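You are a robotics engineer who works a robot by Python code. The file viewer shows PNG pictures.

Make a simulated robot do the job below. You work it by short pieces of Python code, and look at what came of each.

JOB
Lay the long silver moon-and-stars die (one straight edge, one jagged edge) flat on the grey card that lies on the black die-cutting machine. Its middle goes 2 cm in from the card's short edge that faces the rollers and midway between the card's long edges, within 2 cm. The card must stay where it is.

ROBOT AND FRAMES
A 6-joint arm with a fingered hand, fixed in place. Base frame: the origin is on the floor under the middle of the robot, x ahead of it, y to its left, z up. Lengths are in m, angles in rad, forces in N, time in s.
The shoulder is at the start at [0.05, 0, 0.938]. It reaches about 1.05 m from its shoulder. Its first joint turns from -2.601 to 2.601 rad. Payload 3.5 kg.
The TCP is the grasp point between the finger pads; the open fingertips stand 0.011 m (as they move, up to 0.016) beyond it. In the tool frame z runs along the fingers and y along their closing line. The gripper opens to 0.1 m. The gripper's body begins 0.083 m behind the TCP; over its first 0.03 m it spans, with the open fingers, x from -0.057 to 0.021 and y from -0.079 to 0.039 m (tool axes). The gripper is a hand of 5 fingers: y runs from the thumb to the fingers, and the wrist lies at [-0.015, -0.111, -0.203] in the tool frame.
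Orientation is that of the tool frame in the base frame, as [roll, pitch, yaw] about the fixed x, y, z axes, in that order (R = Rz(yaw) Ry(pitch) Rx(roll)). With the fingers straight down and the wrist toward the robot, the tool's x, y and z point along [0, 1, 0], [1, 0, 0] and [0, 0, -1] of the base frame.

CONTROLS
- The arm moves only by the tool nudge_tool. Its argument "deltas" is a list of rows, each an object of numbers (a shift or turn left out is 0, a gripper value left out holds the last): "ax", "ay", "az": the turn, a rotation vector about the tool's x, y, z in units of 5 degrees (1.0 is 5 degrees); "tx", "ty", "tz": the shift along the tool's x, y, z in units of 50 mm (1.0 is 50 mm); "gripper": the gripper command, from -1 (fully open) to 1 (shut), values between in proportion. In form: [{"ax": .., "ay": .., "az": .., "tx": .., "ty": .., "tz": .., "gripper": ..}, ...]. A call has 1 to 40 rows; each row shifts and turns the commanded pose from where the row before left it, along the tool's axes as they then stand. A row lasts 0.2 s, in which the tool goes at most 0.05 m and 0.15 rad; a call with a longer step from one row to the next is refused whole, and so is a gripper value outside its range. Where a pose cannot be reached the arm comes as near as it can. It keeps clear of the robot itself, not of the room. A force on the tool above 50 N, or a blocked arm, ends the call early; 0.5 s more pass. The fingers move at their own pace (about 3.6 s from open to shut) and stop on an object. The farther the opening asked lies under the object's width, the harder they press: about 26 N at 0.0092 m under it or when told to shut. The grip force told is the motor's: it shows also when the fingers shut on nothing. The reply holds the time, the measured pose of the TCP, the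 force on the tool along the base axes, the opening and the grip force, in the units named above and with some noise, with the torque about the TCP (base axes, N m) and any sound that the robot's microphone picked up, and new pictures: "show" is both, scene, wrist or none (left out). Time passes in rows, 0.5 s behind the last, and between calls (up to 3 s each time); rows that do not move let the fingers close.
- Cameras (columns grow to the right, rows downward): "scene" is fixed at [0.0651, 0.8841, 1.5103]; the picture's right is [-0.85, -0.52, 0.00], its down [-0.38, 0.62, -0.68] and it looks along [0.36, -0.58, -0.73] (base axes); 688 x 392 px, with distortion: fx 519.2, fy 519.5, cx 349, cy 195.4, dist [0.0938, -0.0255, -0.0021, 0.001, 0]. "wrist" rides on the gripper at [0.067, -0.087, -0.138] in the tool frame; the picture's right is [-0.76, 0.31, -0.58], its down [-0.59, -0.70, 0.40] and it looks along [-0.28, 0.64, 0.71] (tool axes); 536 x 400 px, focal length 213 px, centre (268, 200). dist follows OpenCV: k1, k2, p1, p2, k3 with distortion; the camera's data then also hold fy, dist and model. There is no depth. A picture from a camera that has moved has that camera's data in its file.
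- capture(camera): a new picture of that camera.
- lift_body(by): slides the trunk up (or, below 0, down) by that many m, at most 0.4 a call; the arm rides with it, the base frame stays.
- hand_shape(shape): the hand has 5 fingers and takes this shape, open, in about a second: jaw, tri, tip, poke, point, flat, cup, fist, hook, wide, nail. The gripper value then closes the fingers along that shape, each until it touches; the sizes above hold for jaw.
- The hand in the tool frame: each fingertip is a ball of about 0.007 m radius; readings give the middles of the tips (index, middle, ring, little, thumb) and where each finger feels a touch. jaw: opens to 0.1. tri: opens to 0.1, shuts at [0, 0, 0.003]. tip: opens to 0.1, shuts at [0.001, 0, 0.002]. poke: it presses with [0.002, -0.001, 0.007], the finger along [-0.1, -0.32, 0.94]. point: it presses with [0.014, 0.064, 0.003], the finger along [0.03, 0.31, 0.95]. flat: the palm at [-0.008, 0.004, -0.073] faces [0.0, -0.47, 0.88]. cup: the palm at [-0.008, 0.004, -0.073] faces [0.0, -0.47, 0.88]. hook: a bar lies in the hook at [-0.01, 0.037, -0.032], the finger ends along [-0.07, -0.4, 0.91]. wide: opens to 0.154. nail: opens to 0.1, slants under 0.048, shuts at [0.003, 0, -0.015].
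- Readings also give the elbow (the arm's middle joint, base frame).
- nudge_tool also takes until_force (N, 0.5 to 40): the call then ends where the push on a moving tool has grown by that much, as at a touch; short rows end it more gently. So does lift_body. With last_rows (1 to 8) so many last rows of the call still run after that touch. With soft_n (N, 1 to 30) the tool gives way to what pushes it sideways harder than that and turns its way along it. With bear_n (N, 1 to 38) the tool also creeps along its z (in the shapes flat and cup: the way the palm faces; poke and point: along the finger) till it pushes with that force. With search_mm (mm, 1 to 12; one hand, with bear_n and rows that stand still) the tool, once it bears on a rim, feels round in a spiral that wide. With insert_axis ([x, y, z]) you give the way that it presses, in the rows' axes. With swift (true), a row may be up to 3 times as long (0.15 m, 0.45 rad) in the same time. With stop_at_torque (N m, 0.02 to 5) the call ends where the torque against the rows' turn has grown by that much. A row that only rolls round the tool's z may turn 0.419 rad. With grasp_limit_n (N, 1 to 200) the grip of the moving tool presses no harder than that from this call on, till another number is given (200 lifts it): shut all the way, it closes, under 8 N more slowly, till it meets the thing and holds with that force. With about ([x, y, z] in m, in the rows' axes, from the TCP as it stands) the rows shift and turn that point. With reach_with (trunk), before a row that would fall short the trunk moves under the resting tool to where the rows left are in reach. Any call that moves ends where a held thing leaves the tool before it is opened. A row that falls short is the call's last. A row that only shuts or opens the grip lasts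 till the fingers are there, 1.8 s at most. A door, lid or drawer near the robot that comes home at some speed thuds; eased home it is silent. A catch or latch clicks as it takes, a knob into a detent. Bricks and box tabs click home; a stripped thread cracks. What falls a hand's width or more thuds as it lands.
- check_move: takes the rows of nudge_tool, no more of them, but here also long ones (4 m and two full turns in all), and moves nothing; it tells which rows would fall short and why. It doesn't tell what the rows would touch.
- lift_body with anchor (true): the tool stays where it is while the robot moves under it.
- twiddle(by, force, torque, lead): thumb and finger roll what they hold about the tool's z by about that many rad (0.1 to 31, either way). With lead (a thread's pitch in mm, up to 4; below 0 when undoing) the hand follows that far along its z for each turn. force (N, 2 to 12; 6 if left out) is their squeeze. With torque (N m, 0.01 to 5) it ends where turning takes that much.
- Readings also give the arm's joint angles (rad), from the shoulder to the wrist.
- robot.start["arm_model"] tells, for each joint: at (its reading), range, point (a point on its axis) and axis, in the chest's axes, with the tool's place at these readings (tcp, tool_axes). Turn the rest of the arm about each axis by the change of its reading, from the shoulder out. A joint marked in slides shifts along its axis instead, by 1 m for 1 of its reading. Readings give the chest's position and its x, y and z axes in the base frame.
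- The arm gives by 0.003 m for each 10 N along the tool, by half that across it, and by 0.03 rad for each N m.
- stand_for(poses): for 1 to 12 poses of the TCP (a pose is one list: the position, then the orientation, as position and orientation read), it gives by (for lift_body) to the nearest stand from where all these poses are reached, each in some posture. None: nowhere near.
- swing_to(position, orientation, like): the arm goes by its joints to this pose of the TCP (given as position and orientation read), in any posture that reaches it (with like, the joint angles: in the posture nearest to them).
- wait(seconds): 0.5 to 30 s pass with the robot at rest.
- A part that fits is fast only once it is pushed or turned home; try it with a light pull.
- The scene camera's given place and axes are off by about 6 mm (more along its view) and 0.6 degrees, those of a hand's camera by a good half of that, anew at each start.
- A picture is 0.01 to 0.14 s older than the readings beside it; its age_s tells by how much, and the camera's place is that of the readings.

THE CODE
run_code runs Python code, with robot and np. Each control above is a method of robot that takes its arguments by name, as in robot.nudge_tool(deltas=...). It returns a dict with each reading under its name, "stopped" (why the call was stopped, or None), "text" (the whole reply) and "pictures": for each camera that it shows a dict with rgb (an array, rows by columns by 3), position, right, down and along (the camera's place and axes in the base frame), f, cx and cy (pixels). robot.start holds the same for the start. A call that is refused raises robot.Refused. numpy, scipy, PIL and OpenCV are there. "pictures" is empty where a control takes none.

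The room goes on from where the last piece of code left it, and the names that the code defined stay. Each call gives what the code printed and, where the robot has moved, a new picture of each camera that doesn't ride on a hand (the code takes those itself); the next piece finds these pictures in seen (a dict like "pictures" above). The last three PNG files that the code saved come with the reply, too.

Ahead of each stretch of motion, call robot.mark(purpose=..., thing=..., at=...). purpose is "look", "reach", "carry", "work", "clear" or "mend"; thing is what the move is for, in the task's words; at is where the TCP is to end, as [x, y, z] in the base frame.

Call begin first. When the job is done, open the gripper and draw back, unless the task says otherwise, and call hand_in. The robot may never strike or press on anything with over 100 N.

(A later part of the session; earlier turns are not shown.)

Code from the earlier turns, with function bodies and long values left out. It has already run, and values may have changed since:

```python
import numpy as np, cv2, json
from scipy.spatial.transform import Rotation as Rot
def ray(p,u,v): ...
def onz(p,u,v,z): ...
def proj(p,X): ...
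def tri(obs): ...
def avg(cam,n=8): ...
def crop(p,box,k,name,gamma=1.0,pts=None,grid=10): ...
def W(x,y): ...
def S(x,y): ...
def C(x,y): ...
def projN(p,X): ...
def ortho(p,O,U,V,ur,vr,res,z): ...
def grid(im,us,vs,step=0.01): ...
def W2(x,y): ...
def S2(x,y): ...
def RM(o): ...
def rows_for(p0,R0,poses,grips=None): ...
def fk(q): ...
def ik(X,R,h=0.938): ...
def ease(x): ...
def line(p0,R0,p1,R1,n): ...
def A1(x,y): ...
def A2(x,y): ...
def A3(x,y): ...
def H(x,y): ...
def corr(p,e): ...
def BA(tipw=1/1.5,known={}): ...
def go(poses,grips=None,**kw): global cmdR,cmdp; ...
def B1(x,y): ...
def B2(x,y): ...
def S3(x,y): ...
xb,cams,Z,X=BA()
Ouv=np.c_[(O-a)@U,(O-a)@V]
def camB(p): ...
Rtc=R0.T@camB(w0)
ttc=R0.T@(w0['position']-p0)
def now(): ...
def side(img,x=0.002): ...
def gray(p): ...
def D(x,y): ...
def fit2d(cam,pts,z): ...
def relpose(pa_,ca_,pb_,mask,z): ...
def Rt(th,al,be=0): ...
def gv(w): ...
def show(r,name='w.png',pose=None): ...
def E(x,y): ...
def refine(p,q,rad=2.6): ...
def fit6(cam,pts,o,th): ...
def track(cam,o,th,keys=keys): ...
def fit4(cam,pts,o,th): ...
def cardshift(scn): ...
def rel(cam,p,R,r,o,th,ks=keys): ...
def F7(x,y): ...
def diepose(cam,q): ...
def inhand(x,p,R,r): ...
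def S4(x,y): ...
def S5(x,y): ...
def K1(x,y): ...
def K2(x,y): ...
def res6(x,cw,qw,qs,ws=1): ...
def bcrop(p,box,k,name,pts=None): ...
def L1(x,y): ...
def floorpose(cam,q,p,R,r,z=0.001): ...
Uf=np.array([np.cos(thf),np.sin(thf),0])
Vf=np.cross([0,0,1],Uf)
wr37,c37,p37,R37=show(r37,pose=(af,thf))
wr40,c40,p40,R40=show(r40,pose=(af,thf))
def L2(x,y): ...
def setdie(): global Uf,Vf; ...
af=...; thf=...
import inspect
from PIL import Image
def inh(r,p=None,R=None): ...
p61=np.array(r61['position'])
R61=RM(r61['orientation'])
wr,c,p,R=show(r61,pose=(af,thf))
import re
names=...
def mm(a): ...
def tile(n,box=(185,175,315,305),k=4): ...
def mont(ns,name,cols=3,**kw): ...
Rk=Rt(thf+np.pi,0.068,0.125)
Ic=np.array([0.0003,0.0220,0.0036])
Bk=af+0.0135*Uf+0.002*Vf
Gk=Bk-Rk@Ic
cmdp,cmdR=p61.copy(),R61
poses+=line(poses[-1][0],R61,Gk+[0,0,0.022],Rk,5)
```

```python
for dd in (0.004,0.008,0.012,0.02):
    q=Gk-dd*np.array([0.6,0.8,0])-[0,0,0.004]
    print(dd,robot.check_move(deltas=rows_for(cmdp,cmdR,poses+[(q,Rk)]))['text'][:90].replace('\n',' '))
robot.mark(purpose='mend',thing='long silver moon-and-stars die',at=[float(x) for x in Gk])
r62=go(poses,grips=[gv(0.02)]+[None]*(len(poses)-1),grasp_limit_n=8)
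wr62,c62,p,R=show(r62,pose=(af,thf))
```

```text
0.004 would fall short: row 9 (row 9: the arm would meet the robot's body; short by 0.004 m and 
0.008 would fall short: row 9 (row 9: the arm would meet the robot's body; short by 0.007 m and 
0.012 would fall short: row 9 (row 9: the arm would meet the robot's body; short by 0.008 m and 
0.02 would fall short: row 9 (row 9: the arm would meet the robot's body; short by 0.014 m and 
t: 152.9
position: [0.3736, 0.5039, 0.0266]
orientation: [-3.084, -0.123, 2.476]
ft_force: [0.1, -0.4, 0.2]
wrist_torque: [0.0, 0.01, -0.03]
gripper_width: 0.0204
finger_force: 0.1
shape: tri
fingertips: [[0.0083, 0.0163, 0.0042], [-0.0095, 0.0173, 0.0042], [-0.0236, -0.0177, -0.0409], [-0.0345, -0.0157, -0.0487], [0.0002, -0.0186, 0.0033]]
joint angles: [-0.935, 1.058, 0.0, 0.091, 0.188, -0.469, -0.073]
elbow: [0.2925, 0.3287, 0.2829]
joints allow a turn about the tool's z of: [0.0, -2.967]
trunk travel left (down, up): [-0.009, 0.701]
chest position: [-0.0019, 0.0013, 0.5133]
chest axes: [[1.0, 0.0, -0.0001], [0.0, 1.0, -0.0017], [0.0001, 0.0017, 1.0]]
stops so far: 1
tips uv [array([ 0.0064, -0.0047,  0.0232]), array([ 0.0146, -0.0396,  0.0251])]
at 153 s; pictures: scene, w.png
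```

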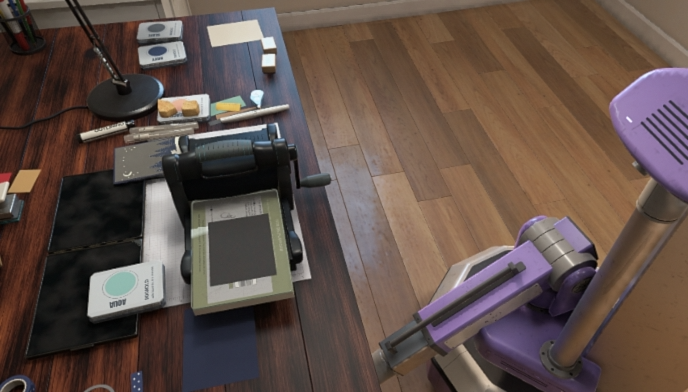

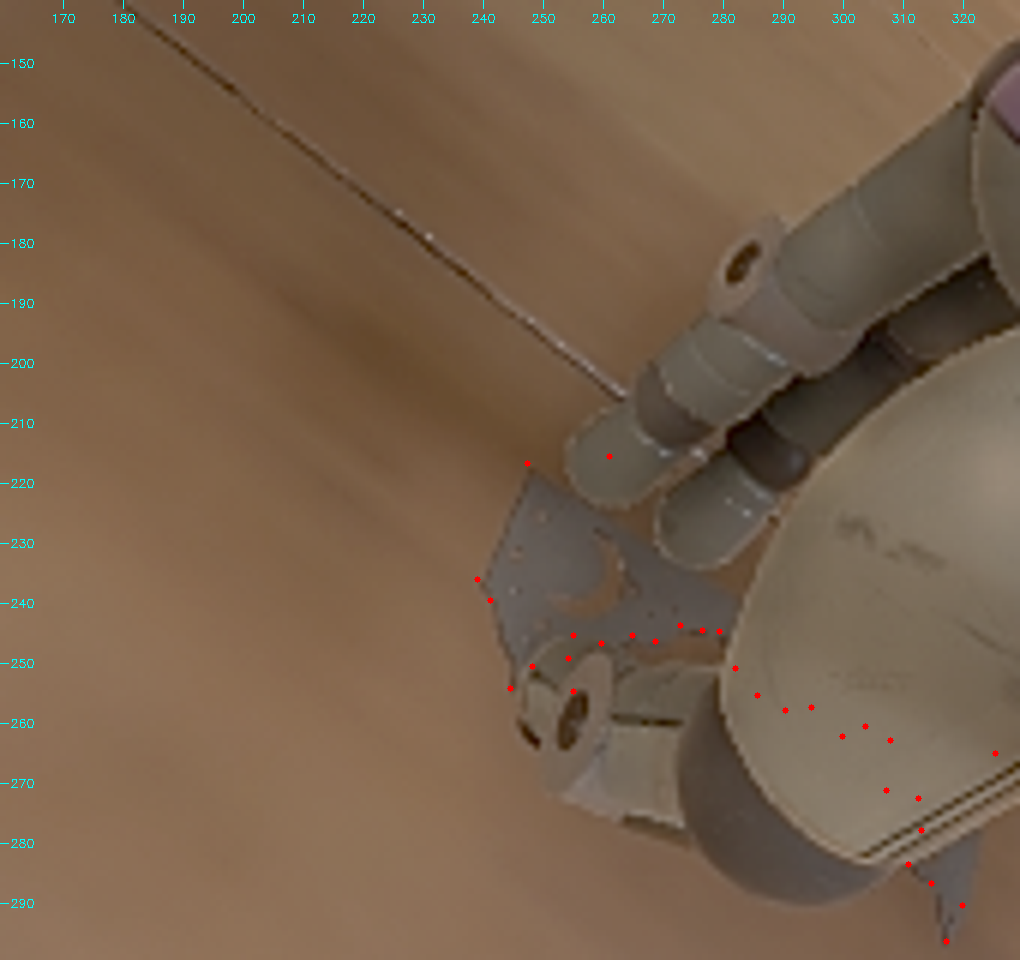

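```python
r=robot.hand_shape(shape='tip');print(r['position'],r['orientation'],r['ft_force'])
cmdp=(np.array(r['position'])+np.array(r62['position'])+p-[0,0,0.0013])/3;cmdR=RM(r['orientation'])
Rk=Rt(thf+np.pi+0.03,0.068,0.125)
Bk=af+0.012*Uf+0.0015*Vf; Bk[2]=0.0073
Gk=Bk-Rk@Ic
poses=line(cmdp,cmdR,Gk+[0,0,0.004],Rk,13)
r63=go(poses,grips=[gv(0.030)]+[None]*12)
wr63,c63,p,R=show(r63,pose=(af,thf));inh(r63);inh(r63,p,R)
bcrop(wr63,(225,190,305,275),12,'b.png')
```

```text
[0.3737, 0.504, 0.0265] [-3.083, -0.125, 2.475] [-0.7, -0.7, 0.7]
t: 157.9
position: [0.3758, 0.5046, 0.0169]
orientation: [-3.07, -0.127, 2.5]
ft_force: [-0.8, -0.3, 0.9]
wrist_torque: [0.01, 0.0, -0.03]
gripper_width: 0.0295
finger_force: 0.1
shape: tip
fingertips: [[-0.0003, 0.0208, 0.0042], [-0.0086, -0.0118, -0.0319], [-0.0226, -0.0174, -0.0408], [-0.0333, -0.0162, -0.0492], [0.0, -0.023, 0.003]]
joint angles: [-0.929, 1.047, 0.0, 0.099, 0.232, -0.478, -0.136]
elbow: [0.3016, 0.3339, 0.2779]
joints allow a turn about the tool's z of: [0.0, -2.967]
trunk travel left (down, up): [-0.009, 0.701]
chest position: [-0.0019, 0.0013, 0.5133]
chest axes: [[1.0, 0.0, -0.0001], [0.0, 1.0, -0.0017], [0.0001, 0.0017, 1.0]]
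stops so far: 1
tips uv [array([0.0128, 0.0019, 0.0134]), array([ 0.0141, -0.0417,  0.0176])]
   tip 0 [14.1  1.9 10.2]
   tip 1 [ 27.9 -27.7  47.2]
   tip 4 [ 15.3 -41.7  14.6]
   tip 0 [12.8  1.9 12.4]
   tip 1 [ 26.6 -27.9  49.3]
   tip 4 [ 14.1 -41.7  16.6]
at 158 s; pictures: scene, w.png, b.png
```

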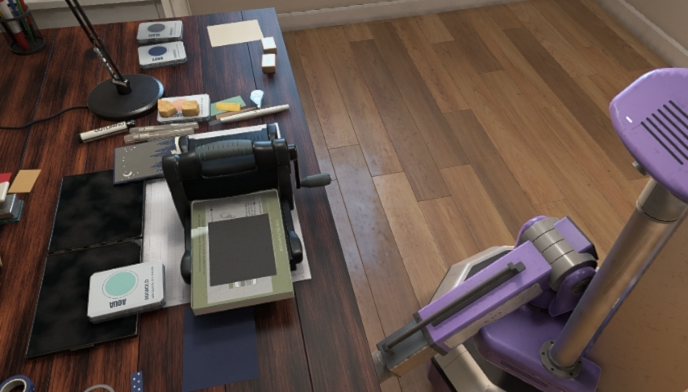

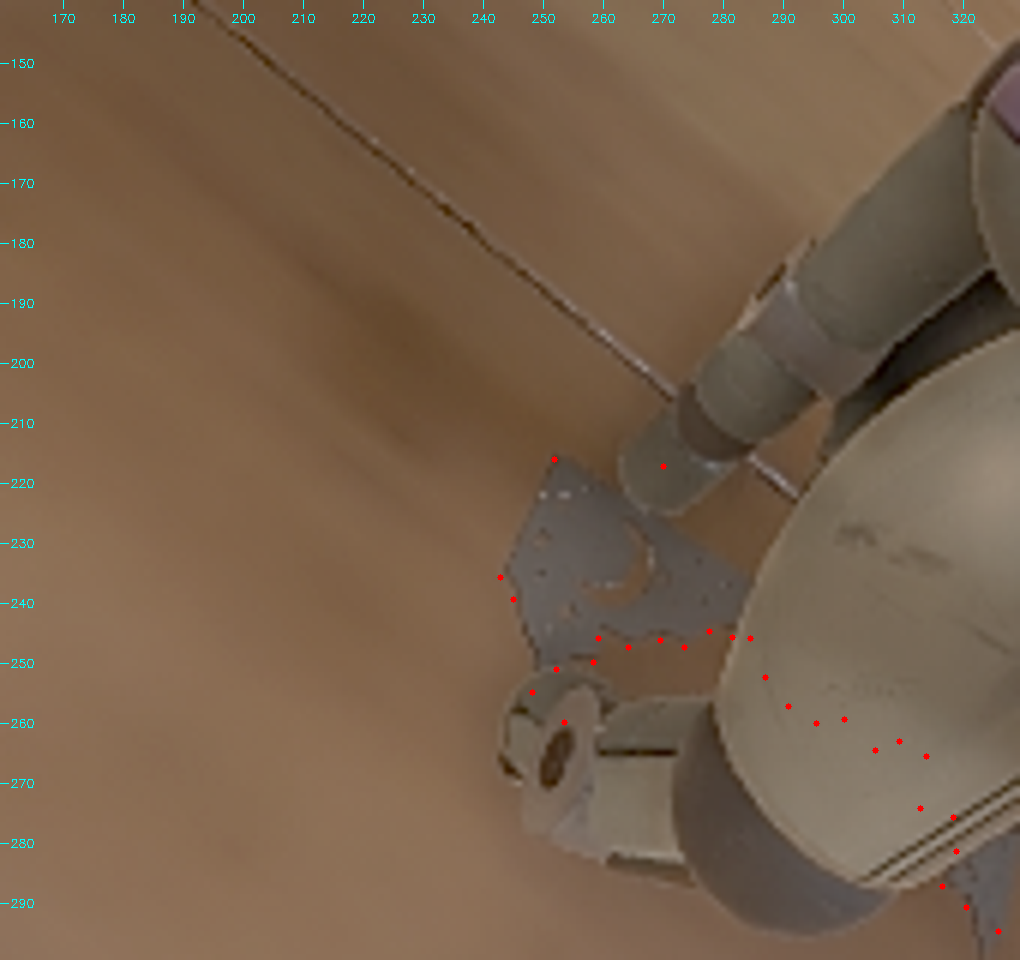

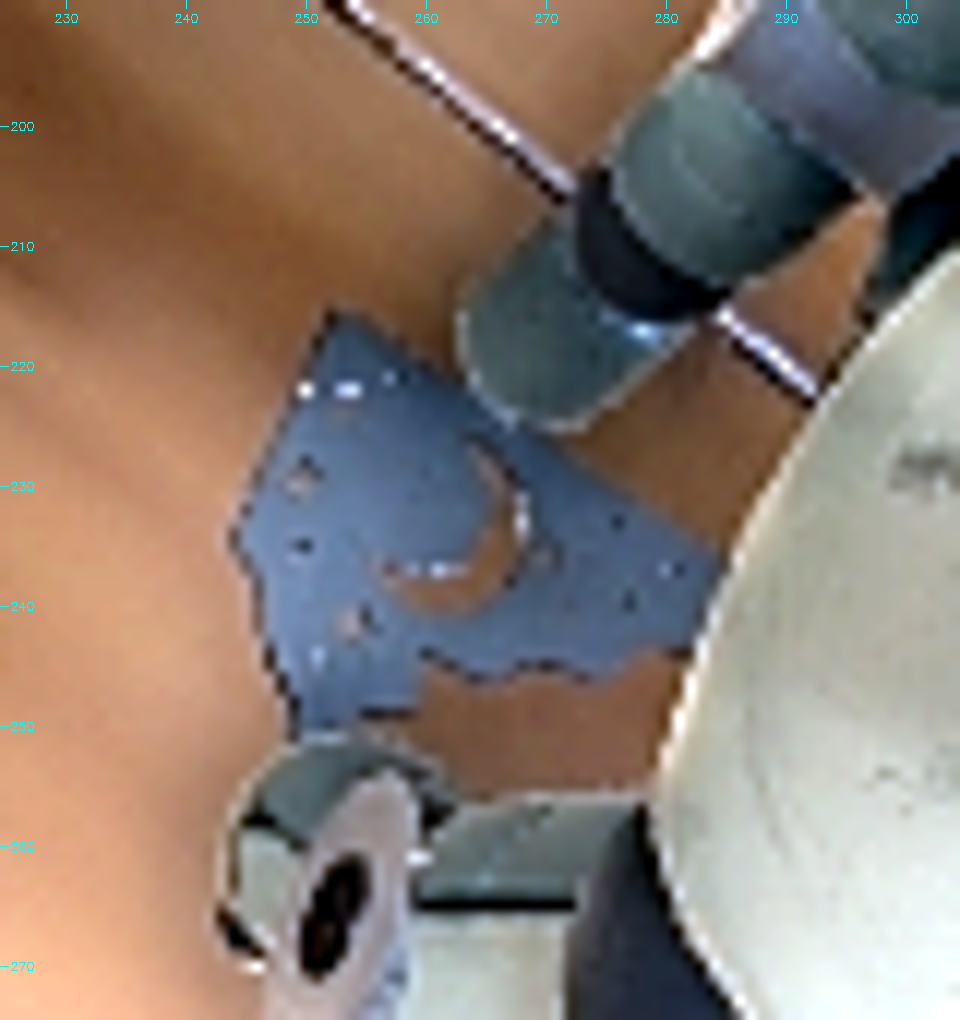

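```python
q=cmdp+0.0004*Vf
r64=go([(q-[0,0,0.001],Rk)]*5,bear_n=5)
p64=np.array(r64['position']);R64=RM(r64['orientation'])
wr64,c64,p,R=show(r64,pose=(af,thf));inh(r64);inh(r64,p,R)
bcrop(wr64,(225,190,305,275),12,'b.png')
```

```text
t: 159.5
position: [0.375, 0.5053, 0.0115]
orientation: [-3.077, -0.126, 2.498]
ft_force: [0.2, -1.4, 5.4]
mean force: [0.43, -0.31, 3.6]
wrist_torque: [0.11, -0.07, -0.02]
gripper_width: 0.032
finger_force: 0.0
shape: tip
fingertips: [[-0.0003, 0.0208, 0.0042], [-0.0086, -0.0118, -0.0319], [-0.0226, -0.0174, -0.0408], [-0.0333, -0.0162, -0.0492], [0.0, -0.023, 0.003]]
touch: [[0.0021, 0.0257, 0.0107], -, -, -, -]
joint angles: [-0.93, 1.037, 0.0, 0.101, 0.237, -0.461, -0.141]
elbow: [0.2976, 0.3338, 0.2692]
joints allow a turn about the tool's z of: [0.0, -2.967]
trunk travel left (down, up): [-0.009, 0.701]
chest position: [-0.002, 0.0011, 0.5134]
chest axes: [[1.0, 0.0, 0.0001], [0.0, 1.0, -0.0013], [-0.0001, 0.0013, 1.0]]
stops so far: 1
tips uv [array([0.0148, 0.0021, 0.0079]), array([ 0.016 , -0.0415,  0.0118])]
   tip 0 [13.1  2.   5. ]
   tip 1 [ 26.8 -27.9  41.8]
   tip 4 [ 14.2 -41.6   9. ]
   touch 0 [ 9.8  6.4 -1.5]
   tip 0 [14.8  2.1  6.9]
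   tip 1 [ 28.5 -27.9  43.6]
   tip 4 [ 16.  -41.5  10.8]
   touch 0 [11.5  6.5  0.5]
at 159 s; pictures: scene, w.png, b.png
```

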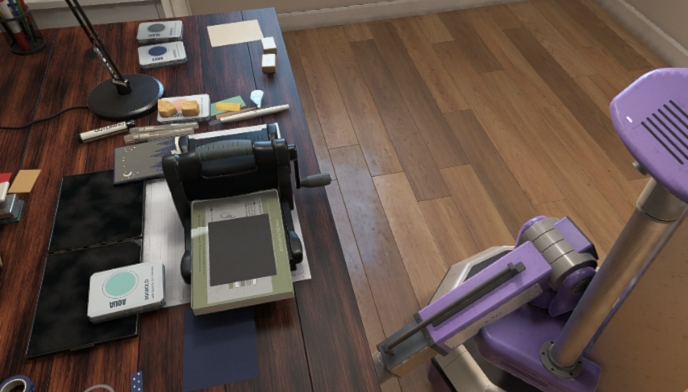

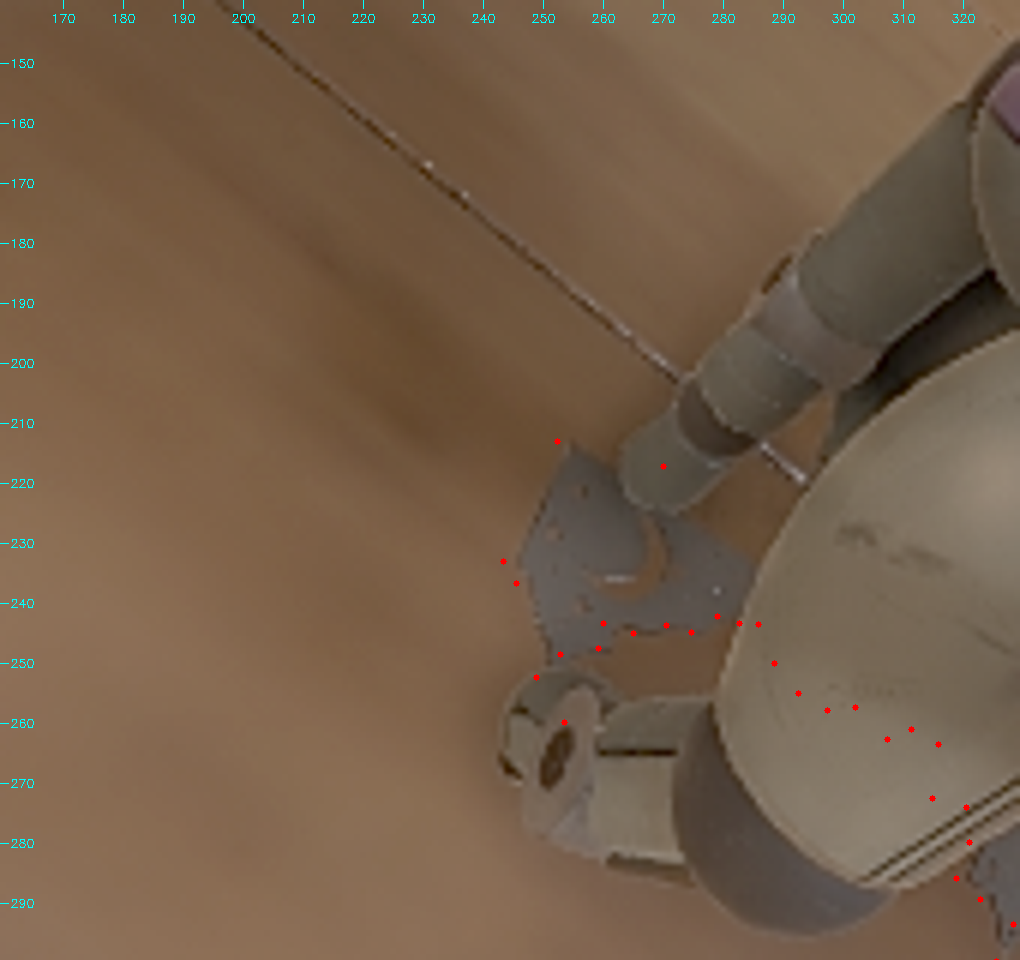

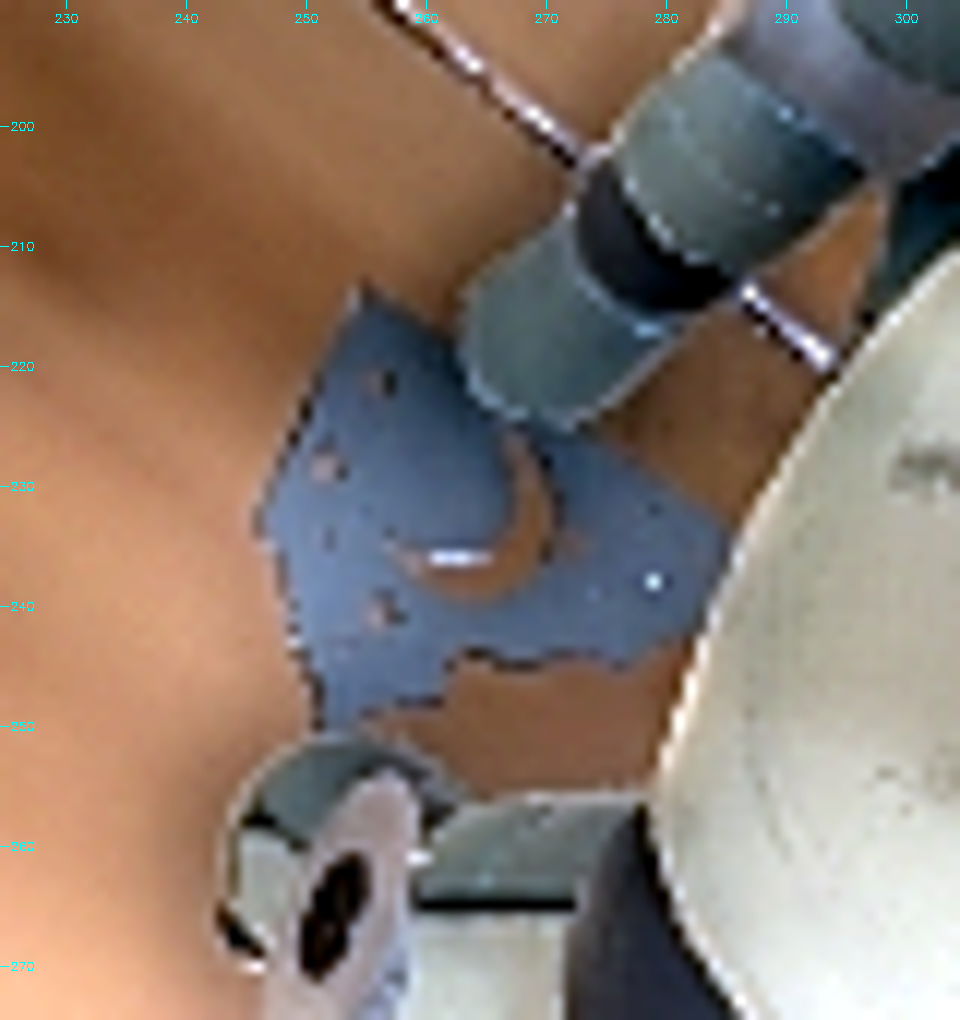

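```python
def toolcam(w):
    c=corr(w,xb[6:12]);R_=camB(w)@Rtc.T;p_=w['position']-R_@ttc
    return c,p_,R_
def edge_d(w,ctr,px1,px2,hc):
    c,p_,R_=toolcam(w);B=p_+R_@np.array(ctr)
    z=B[2]-hc
    A1=onz(c,px1,z);A2=onz(c,px2,z);U=(A2-A1)/np.linalg.norm(A2-A1);V=np.cross([0,0,1],U)
    return np.round(1000*np.array([(B-A1)@U,(B-A1)@V]),2),round(np.degrees(np.arctan2(U[1],U[0])),2),proj(c,B).round(1)
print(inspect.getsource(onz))
for ctr in ([-0.0003,0.0208,0.0042],[0,0.0215,0.0037],[-0.0005,0.0203,0.0035]):
    for hc in (0.006,0.0065,0.007): print(ctr,hc,edge_d(wr64,ctr,(254.8,213.1),(285.3,233.4),hc))
```

```text
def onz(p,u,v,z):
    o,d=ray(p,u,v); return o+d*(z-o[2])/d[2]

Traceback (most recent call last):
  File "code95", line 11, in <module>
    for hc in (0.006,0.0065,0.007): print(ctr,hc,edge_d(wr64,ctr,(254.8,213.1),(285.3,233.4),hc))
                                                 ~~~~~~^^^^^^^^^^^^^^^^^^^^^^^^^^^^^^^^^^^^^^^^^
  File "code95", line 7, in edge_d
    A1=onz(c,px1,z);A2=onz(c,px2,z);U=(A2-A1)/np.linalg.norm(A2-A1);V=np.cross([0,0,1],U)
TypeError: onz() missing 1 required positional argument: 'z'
at 159 s; pictures: none, as the robot has not moved
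```

```python
def edge_d(w,ctr,px1,px2,hc):
    c,p_,R_=toolcam(w);B=p_+R_@np.array(ctr)
    z=B[2]-hc
    A1=onz(c,*px1,z);A2=onz(c,*px2,z);U=(A2-A1)/np.linalg.norm(A2-A1);V=np.cross([0,0,1],U)
    return np.round(1000*np.array([(B-A1)@U,(B-A1)@V]),2),round(np.degrees(np.arctan2(U[1],U[0])),2),proj(c,B).round(1)
for ctr in ([-0.0003,0.0208,0.0042],[0,0.0215,0.0037],[-0.0005,0.0203,0.0035]):
    for hc in (0.006,0.0065,0.007): print(ctr,hc,edge_d(wr64,ctr,(254.8,213.1),(285.3,233.4),hc))
w=avg('wrist',40);wr64=w
bcrop(w,(250,200,295,240),22,'b.png')
bcrop(wr37,(250,200,295,260),16,'b2.png')
bcrop(wr40,(248,205,293,265),16,'b3.png')
```

```text
[-0.0003, 0.0208, 0.0042] 0.006 (array([12.98,  1.53]), np.float64(-38.44), array([270. , 217.2]))
[-0.0003, 0.0208, 0.0042] 0.0065 (array([12.88,  1.21]), np.float64(-38.44), array([270. , 217.2]))
[-0.0003, 0.0208, 0.0042] 0.007 (array([12.79,  0.9 ]), np.float64(-38.44), array([270. , 217.2]))
[0, 0.0215, 0.0037] 0.006 (array([12.81,  2.56]), np.float64(-38.44), array([270.3, 216.3]))
[0, 0.0215, 0.0037] 0.0065 (array([12.71,  2.25]), np.float64(-38.44), array([270.3, 216.3]))
[0, 0.0215, 0.0037] 0.007 (array([12.62,  1.93]), np.float64(-38.44), array([270.3, 216.3]))
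[-0.0005, 0.0203, 0.0035] 0.006 (array([13.41,  1.53]), np.float64(-38.44), array([270.5, 217.5]))
[-0.0005, 0.0203, 0.0035] 0.0065 (array([13.32,  1.21]), np.float64(-38.44), array([270.5, 217.5]))
[-0.0005, 0.0203, 0.0035] 0.007 (array([13.22,  0.89]), np.float64(-38.44), array([270.5, 217.5]))
at 159 s; pictures: b.png, b2.png, b3.png
```

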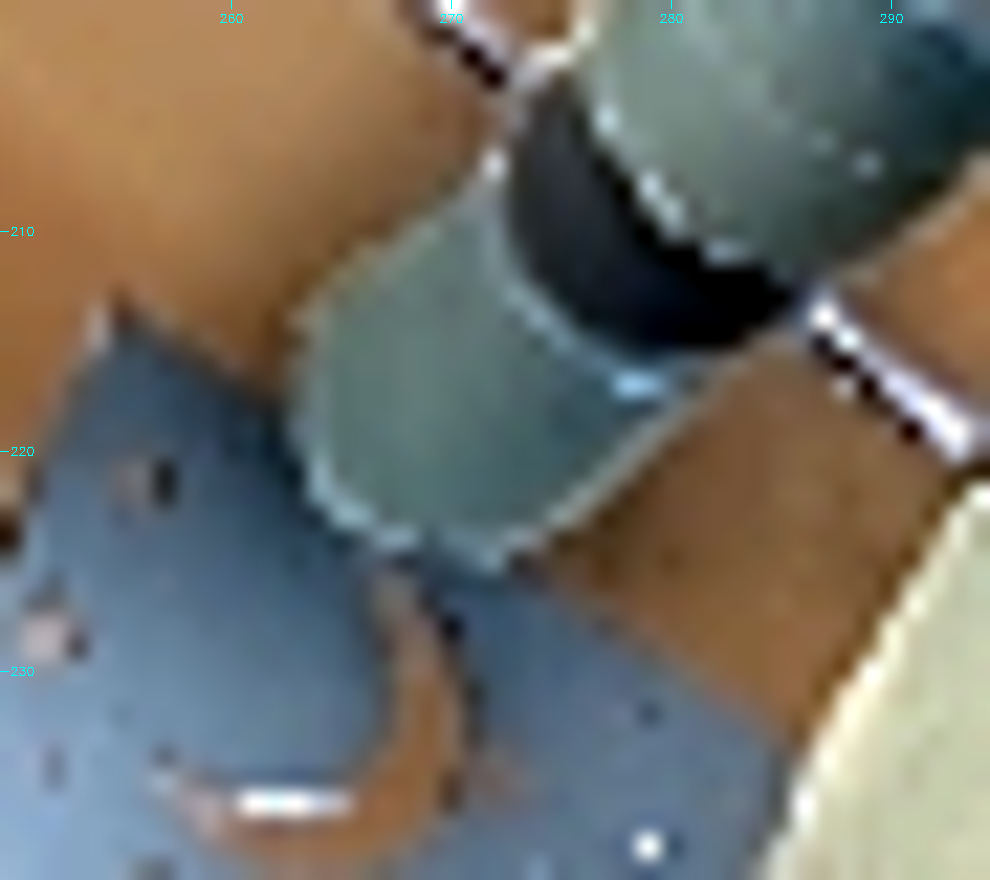

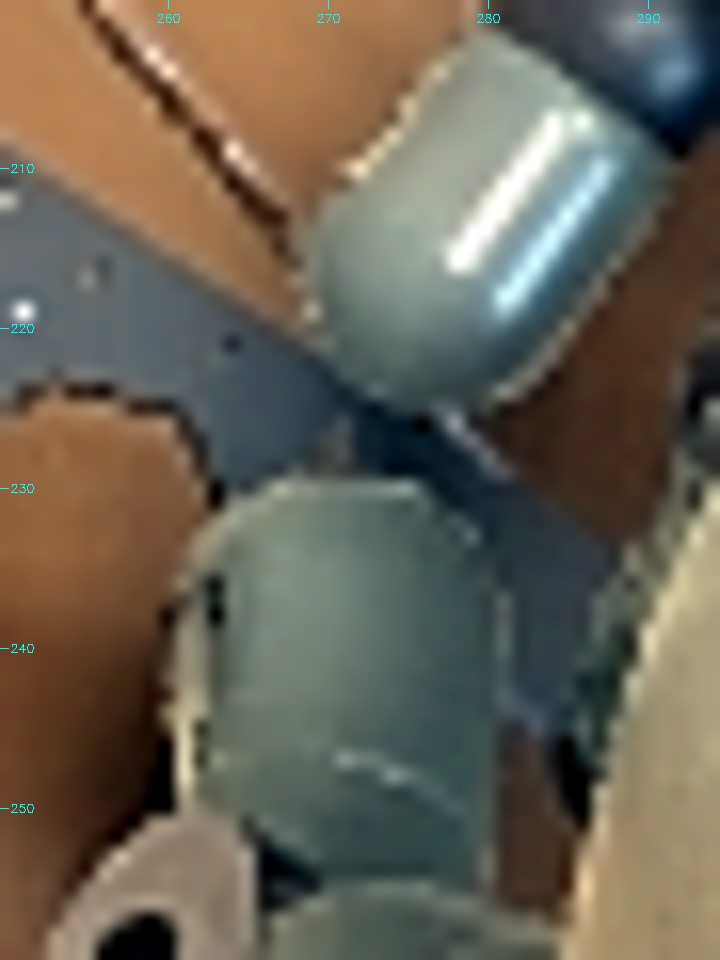

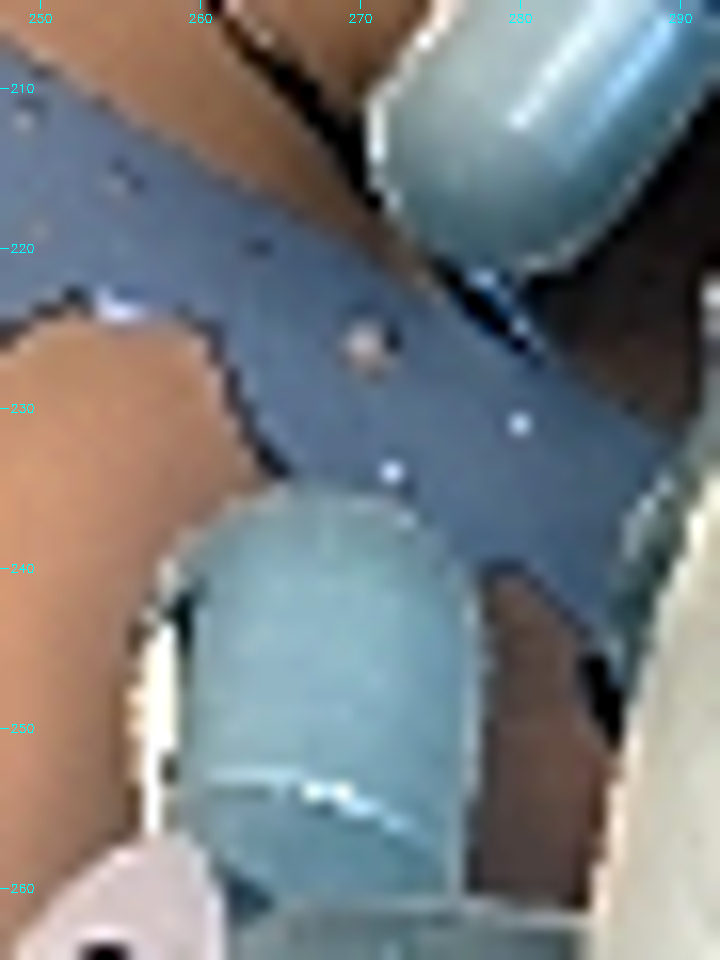

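```python
def diag(tooth,w,roll=0.025,be=0.13,d=0.002,clear=0.0086):
    tu,tv=tooth;D=w+0.015;dv=d-(tv-clear);du=np.sqrt(D*D-dv*dv)*(1 if tu<0.05 else -1)
    Rq=Rt(thf+np.pi-np.arctan2(du,dv),roll,be)
    B=af+(tu+du)*Uf+d*Vf;B[2]=0.0073
    return B-Rq@np.array([0,w/2+0.0065,0.0037]),Rq,tu+du
for nm,tooth in (('P',(0.0129,-0.0339)),('F',(0.0955,-0.0342))):
    for w_ in (0.06,0.07,0.076):
        G,Rq,ui=diag(tooth,w_)
        out=[]
        for dd in (0,0.006,0.012,0.02):
            q=G-dd*np.array([0.6,0.8,0])-[0,0,0.003]
            out.append(robot.check_move(deltas=rows_for(p64,R64,[(p64+[0,0,0.02],R64),(G+[0,0,0.02],Rq),(q,Rq)]))['text'][:100].replace('\n',' ').replace('would fall short: ','').replace("the arm would meet the robot's body",'body')[:40])
        print(nm,w_,round(ui,4),G.round(4),out)
```

```text
P 0.06 0.0733 [0.398  0.4854 0.0119] ['row 2, 3 (row 2: body; short by 0.019 m ', 'row 2, 3 (row 2: body; short by 0.019 m ', 'row 2, 3 (row 2: body; short by 0.019 m ', 'row 2, 3 (row 2: body; short by 0.019 m ']
P 0.07 0.0853 [0.4027 0.4816 0.012 ] ['row 2, 3 (row 2: body; short by 0.023 m ', 'row 2, 3 (row 2: body; short by 0.023 m ', 'row 2, 3 (row 2: body; short by 0.023 m ', 'row 2, 3 (row 2: body; short by 0.023 m ']
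P 0.076 0.0923 [0.4054 0.4794 0.0121] ['row 2, 3 (row 2: body; short by 0.025 m ', 'row 2, 3 (row 2: body; short by 0.025 m ', 'row 2, 3 (row 2: body; short by 0.025 m ', 'row 2, 3 (row 2: body; short by 0.025 m ']
F 0.06 0.0354 [0.4146 0.4733 0.0119] ['every row is in reach fingertips at the ', 'every row is in reach fingertips at the ', 'every row is in reach fingertips at the ', 'every row is in reach fingertips at the ']
F 0.07 0.0233 [0.4097 0.477  0.012 ] ['every row is in reach fingertips at the ', 'every row is in reach fingertips at the ', 'every row is in reach fingertips at the ', 'every row is in reach fingertips at the ']
F 0.076 0.0163 [0.407  0.4792 0.0121] ['every row is in reach fingertips at the ', 'every row is in reach fingertips at the ', 'every row is in reach fingertips at the ', 'every row is in reach fingertips at the ']
at 159 s; pictures: scene
```

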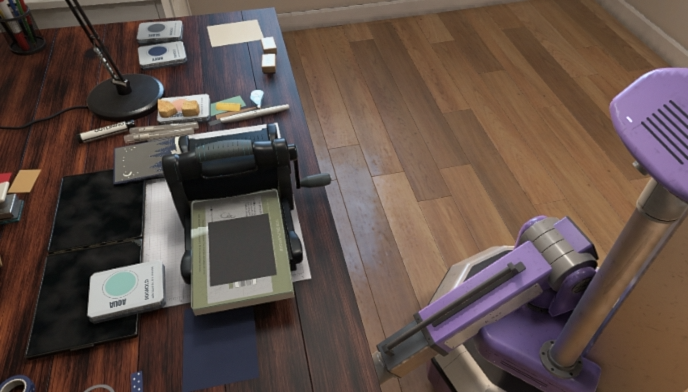

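```python
Gd,Rd,ui=diag((0.0955,-0.0342),0.07)
robot.mark(purpose='mend',thing='long silver moon-and-stars die',at=[float(x) for x in Gd])
cmdp,cmdR=(p64+p)/2-[0,0,0.0006+0.0015],Rk
up=cmdp+[0,0,0.008]
poses=[(cmdp+[0,0,0.004],Rk)]+line(up,Rk,Gd+[0,0,0.005],Rd,11)+[(Gd+[0,0,0.0035],Rd)]*2
r65=go(poses,grips=[None,gv(0.07)]+[None]*(len(poses)-2))
wr65=avg('wrist',16);c65,p,R=toolcam(wr65);inh(r65);inh(r65,p,R)
pts=[proj(c65,af+u*Uf+v*Vf) for u,v in Ouv]+[proj(c65,p+R@np.array(r65['fingertips'][i])) for i in (0,4)]
bcrop(wr65,(215,175,315,305),8,'b.png',pts);bcrop(wr65,(240,175,310,245),14,'b2.png')
```

```text
t: 162.5
position: [0.4098, 0.4784, 0.0145]
orientation: [-3.113, -0.134, -2.794]
ft_force: [-0.9, 0.9, 0.1]
wrist_torque: [0.01, -0.01, 0.0]
gripper_width: 0.0704
finger_force: 0.0
shape: tip
fingertips: [[0.0003, 0.042, 0.0035], [-0.0086, -0.0118, -0.0319], [-0.0226, -0.0174, -0.0408], [-0.0333, -0.0162, -0.0492], [0.0001, -0.0426, 0.0029]]
joint angles: [-0.737, 1.103, 0.0, 0.176, 0.712, -1.08, -1.48]
elbow: [0.4199, 0.3341, 0.262]
joints allow a turn about the tool's z of: [4.014, -1.92]
trunk travel left (down, up): [-0.009, 0.701]
chest position: [-0.0018, 0.0013, 0.5133]
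chest axes: [[1.0, 0.0, -0.0004], [0.0, 1.0, -0.0017], [0.0004, 0.0017, 1.0]]
stops so far: 1
   tip 0 [21.9  3.2  8.9]
   tip 1 [ 73.9 -13.1  44.3]
   tip 4 [ 93.9 -41.1  11.8]
   tip 0 [21.4  1.6 11.7]
   tip 1 [ 73.4 -14.8  47.1]
   tip 4 [ 93.4 -42.8  14.7]
at 163 s; pictures: scene, b.png, b2.png
```

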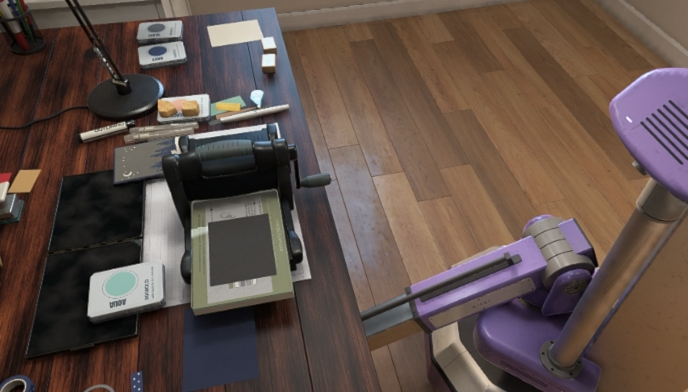

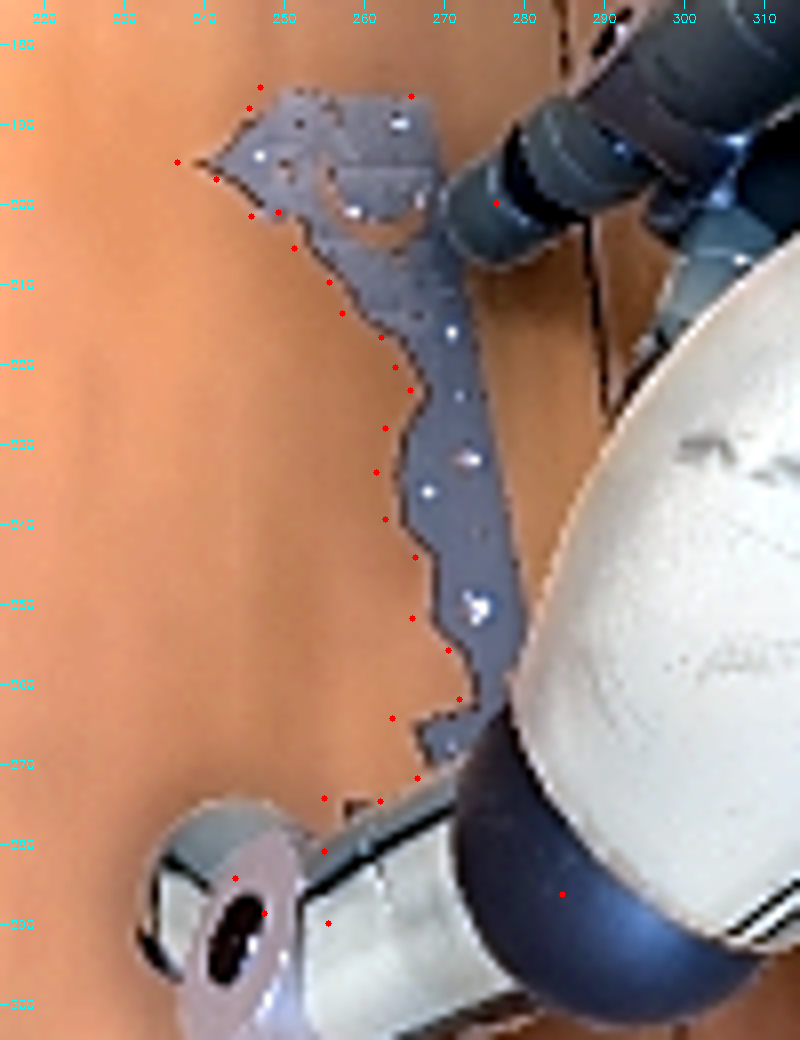

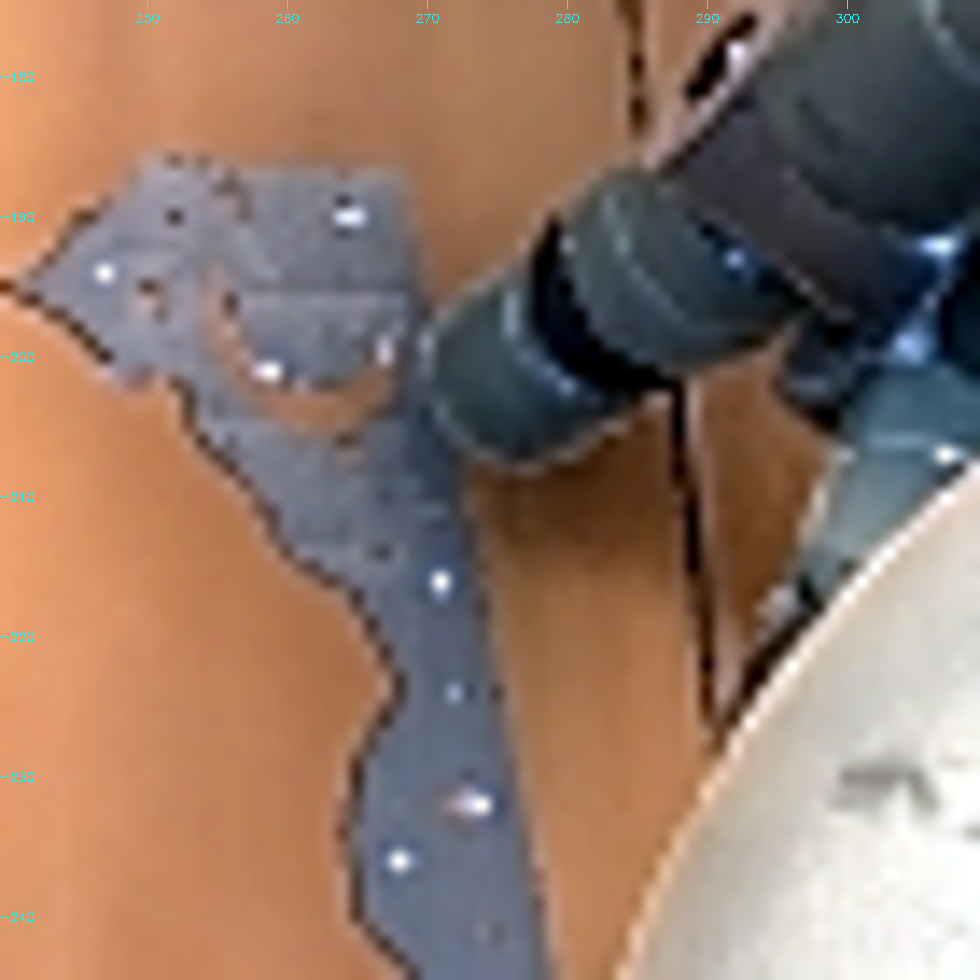

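```python
from scipy.optimize import least_squares
from scipy.ndimage import map_coordinates, gaussian_filter
def Rdie(th,tilt,pit=0): return (Rot.from_euler('z',th)*Rot.from_euler('x',-tilt)*Rot.from_euler('y',pit)).as_matrix()
def samples(sel):
    O=np.array(Ouv);out=[]
    for i in range(len(O)):
        a,b=O[i],O[(i+1)%len(O)];L=np.linalg.norm(b-a);n=max(1,int(L/0.002))
        for j in range(n):
            q=a+(b-a)*(j+.5)/n
            if sel(*(q*1000)): out.append((q,(b-a)/L))
    return out
def edgefit(w,o,th,sel,tilt=0,free=(0,1,3),it=4,rng=3.5):
    c,p_,R_=toolcam(w);im=w['rgb'].astype(float);S=samples(sel)
    x=np.r_[o,th,tilt,0.]
    def P(x,q): return proj(c,x[:3]+Rdie(*x[3:])@np.r_[q,0])
    for k_ in range(it):
        M=[]
        for q,t_ in S:
            a=P(x,q);tt=P(x,q+t_*0.001)-a;tt/=np.linalg.norm(tt);n=np.array([-tt[1],tt[0]])
            s=np.arange(-rng,rng+.01,.25) if k_==0 else np.arange(-2.25,2.26,.25)
            pr=np.array([map_coordinates(im[...,ch],[a[1]+s*n[1],a[0]+s*n[0]],order=1) for ch in range(3)])
            f=pr[0]-pr[2];lo,hi=f[:2].mean(),f[-2:].mean()
            if abs(hi-lo)<6: continue
            g=np.clip((f-lo)/(hi-lo),0,1);M.append((q,a+n*(s[-1]+.125-g.sum()*.25),n))
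        fr=list(free)
        def res(y):
            z=x.copy();z[fr]=y;return np.array([(P(z,q)-m)@n for q,m,n in M])
        sol=least_squares(res,x[fr],loss='soft_l1',f_scale=0.3,x_scale=0.001);x[fr]=sol.x
    return x,np.median(np.abs(sol.fun)),len(M),[m for q,m,n in M]
def rel(x,w,r):
    c,p_,R_=toolcam(w);Rz=Rot.from_euler('z',x[3]).as_matrix()
    for i in (0,4): print('   tip',i,(1000*Rz.T@(p_+R_@np.array(r['fingertips'][i])-x[:3])).round(1))
    for i,tt in enumerate(r.get('touch') or []):
        if tt: print('   touch',i,(1000*Rz.T@(p_+R_@np.array(tt,float)-x[:3])).round(1))
selF=lambda u,v: (v>-0.1 and (u<10 or 31<u<68)) or (v<=-0.1 and u<74)
for z in (0.0015,0.0023,0.003):
    x,e,n,M=edgefit(wr65,np.r_[af[:2],z]+0.002*Vf,thf,selF);print(x.round(4),round(e,2),n);rel(x,wr65,r65)
x,e,n,M=edgefit(wr65,x[:3],x[3],selF,free=(0,1,2,3));print(x.round(4),round(e,2),n);rel(x,wr65,r65)
x,e,n,M=edgefit(wr65,x[:3],x[3],selF,free=(0,1,2,3,4));print(x.round(4),round(e,2),n);rel(x,wr65,r65)
bcrop(wr65,(215,175,315,305),8,'b.png',M)
```

```text
[ 0.3772  0.5298  0.0015 -0.6657  0.      0.    ] 0.12 72
   tip 0 [20.8 -0.5 11.2]
   tip 4 [ 92.9 -44.8  14.2]
[ 0.3773  0.5291  0.0023 -0.6665  0.      0.    ] 0.09 72
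   tip 0 [20.4 -0.1 10.4]
   tip 4 [ 92.5 -44.3  13.4]
[ 0.3773  0.5286  0.003  -0.667   0.      0.    ] 0.08 72
   tip 0 [20.   0.3  9.7]
   tip 4 [ 92.1 -43.8  12.7]
[ 0.3774  0.5286  0.003  -0.667   0.      0.    ] 0.08 72
   tip 0 [20.   0.3  9.7]
   tip 4 [ 92.1 -43.8  12.7]
[ 0.3773  0.529   0.0028 -0.6686 -0.0197  0.    ] 0.06 72
   tip 0 [20.3  0.1  9.9]
   tip 4 [ 92.4 -44.   12.9]
at 163 s; pictures: b.png
```

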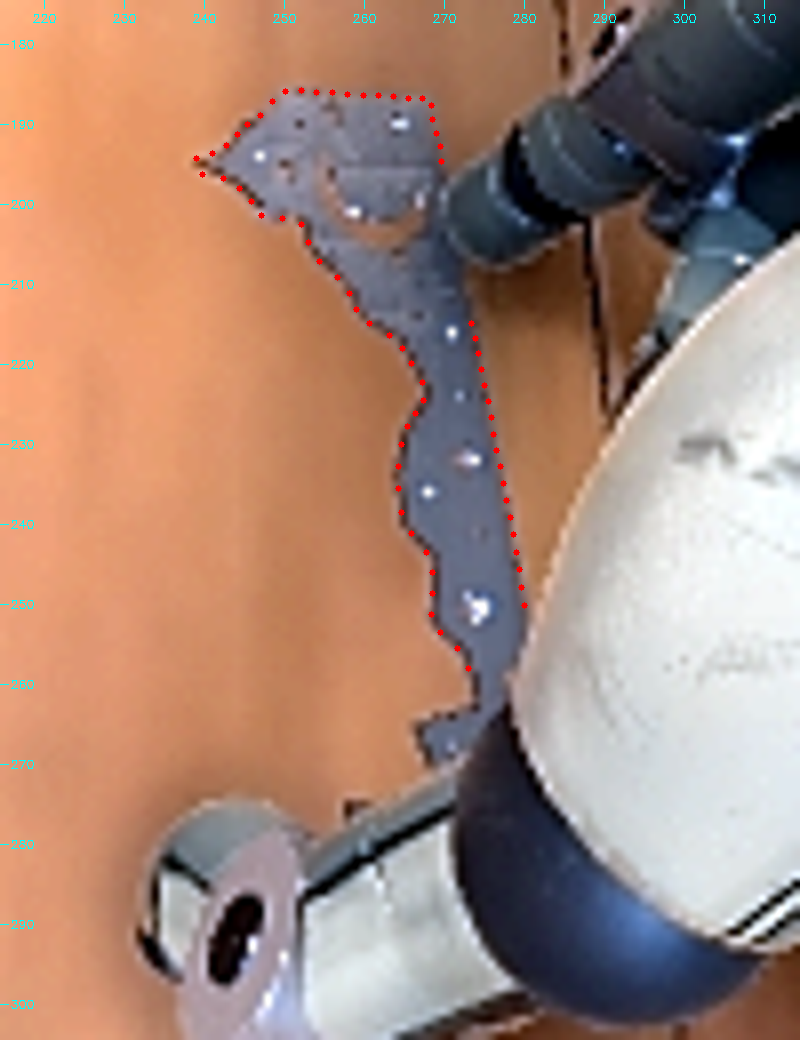

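```python
q=cmdp+0.0031*Uf+0.0018*Vf-[0,0,0.002]
r=go([(q,Rd)])
r66=go([(q,Rd)]*4,bear_n=6)
def look(r,x0,sel=selF,tilts=(0,0.25),box=(215,175,315,305),k=8,free=(0,1,2,3,4)):
    w=avg('wrist',16);best=None
    for t_ in tilts:
        f=edgefit(w,x0[:3],x0[3],sel,tilt=t_,free=(0,1,3),it=2);f=edgefit(w,f[0][:3],f[0][3],sel,tilt=t_,free=free)
        print('fit',f[0].round(4),round(f[1],2),f[2])
        if best is None or f[1]<best[1]: best=f
    rel(best[0],w,r);bcrop(w,box,k,'b.png',best[3]);return w,best[0]
wr66,x66=look(r66,np.r_[0.3768,0.5288,0.002,-0.667])
```

```text
t: 163.1
position: [0.4126, 0.4762, 0.0126]
orientation: [-3.113, -0.134, -2.794]
ft_force: [0.0, 0.2, -0.3]
wrist_torque: [0.0, 0.01, -0.02]
gripper_width: 0.0704
finger_force: 0.0
shape: tip
fingertips: [[0.0003, 0.042, 0.0035], [-0.0086, -0.0118, -0.0319], [-0.0226, -0.0174, -0.0408], [-0.0333, -0.0162, -0.0492], [0.0001, -0.0426, 0.0029]]
joint angles: [-0.73, 1.101, 0.0, 0.18, 0.712, -1.082, -1.484]
elbow: [0.4224, 0.3306, 0.2616]
joints allow a turn about the tool's z of: [4.014, -1.92]
trunk travel left (down, up): [-0.009, 0.701]
chest position: [-0.0018, 0.0013, 0.5133]
chest axes: [[1.0, 0.0, -0.0004], [0.0, 1.0, -0.0017], [0.0004, 0.0017, 1.0]]
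stops so far: 1
t: 164.1
position: [0.4119, 0.4776, 0.0116]
orientation: [-3.107, -0.133, -2.796]
ft_force: [1.0, 0.4, 4.5]
mean force: [0.64, 0.44, 3.75]
wrist_torque: [-0.11, -0.1, 0.02]
gripper_width: 0.0707
finger_force: 0.0
shape: tip
fingertips: [[0.0003, 0.042, 0.0035], [-0.0086, -0.0118, -0.0319], [-0.0226, -0.0174, -0.0408], [-0.0333, -0.0162, -0.0492], [0.0001, -0.0426, 0.0029]]
touch: [[0.0017, 0.0409, 0.0095], -, -, -, [-0.0056, -0.0446, 0.0106]]
joint angles: [-0.733, 1.098, 0.0, 0.18, 0.709, -1.079, -1.482]
elbow: [0.42, 0.3327, 0.2606]
joints allow a turn about the tool's z of: [1.571, -1.92]
trunk travel left (down, up): [-0.009, 0.701]
chest position: [-0.0019, 0.0011, 0.5134]
chest axes: [[1.0, 0.0, -0.0001], [0.0, 1.0, -0.0014], [0.0001, 0.0014, 1.0]]
stops so far: 1
fit [ 0.3774  0.5286  0.001  -0.6585 -0.0288  0.    ] 0.07 72
fit [ 0.3774  0.5285  0.0011 -0.6585 -0.0277  0.    ] 0.07 72
   tip 0 [23.8  2.5  5.3]
   tip 4 [ 95.4 -42.3   8.9]
   touch 0 [23.7 -0.1 -0.4]
   touch 4 [ 99.9 -39.6   0.6]
at 164 s; pictures: scene, b.png
```

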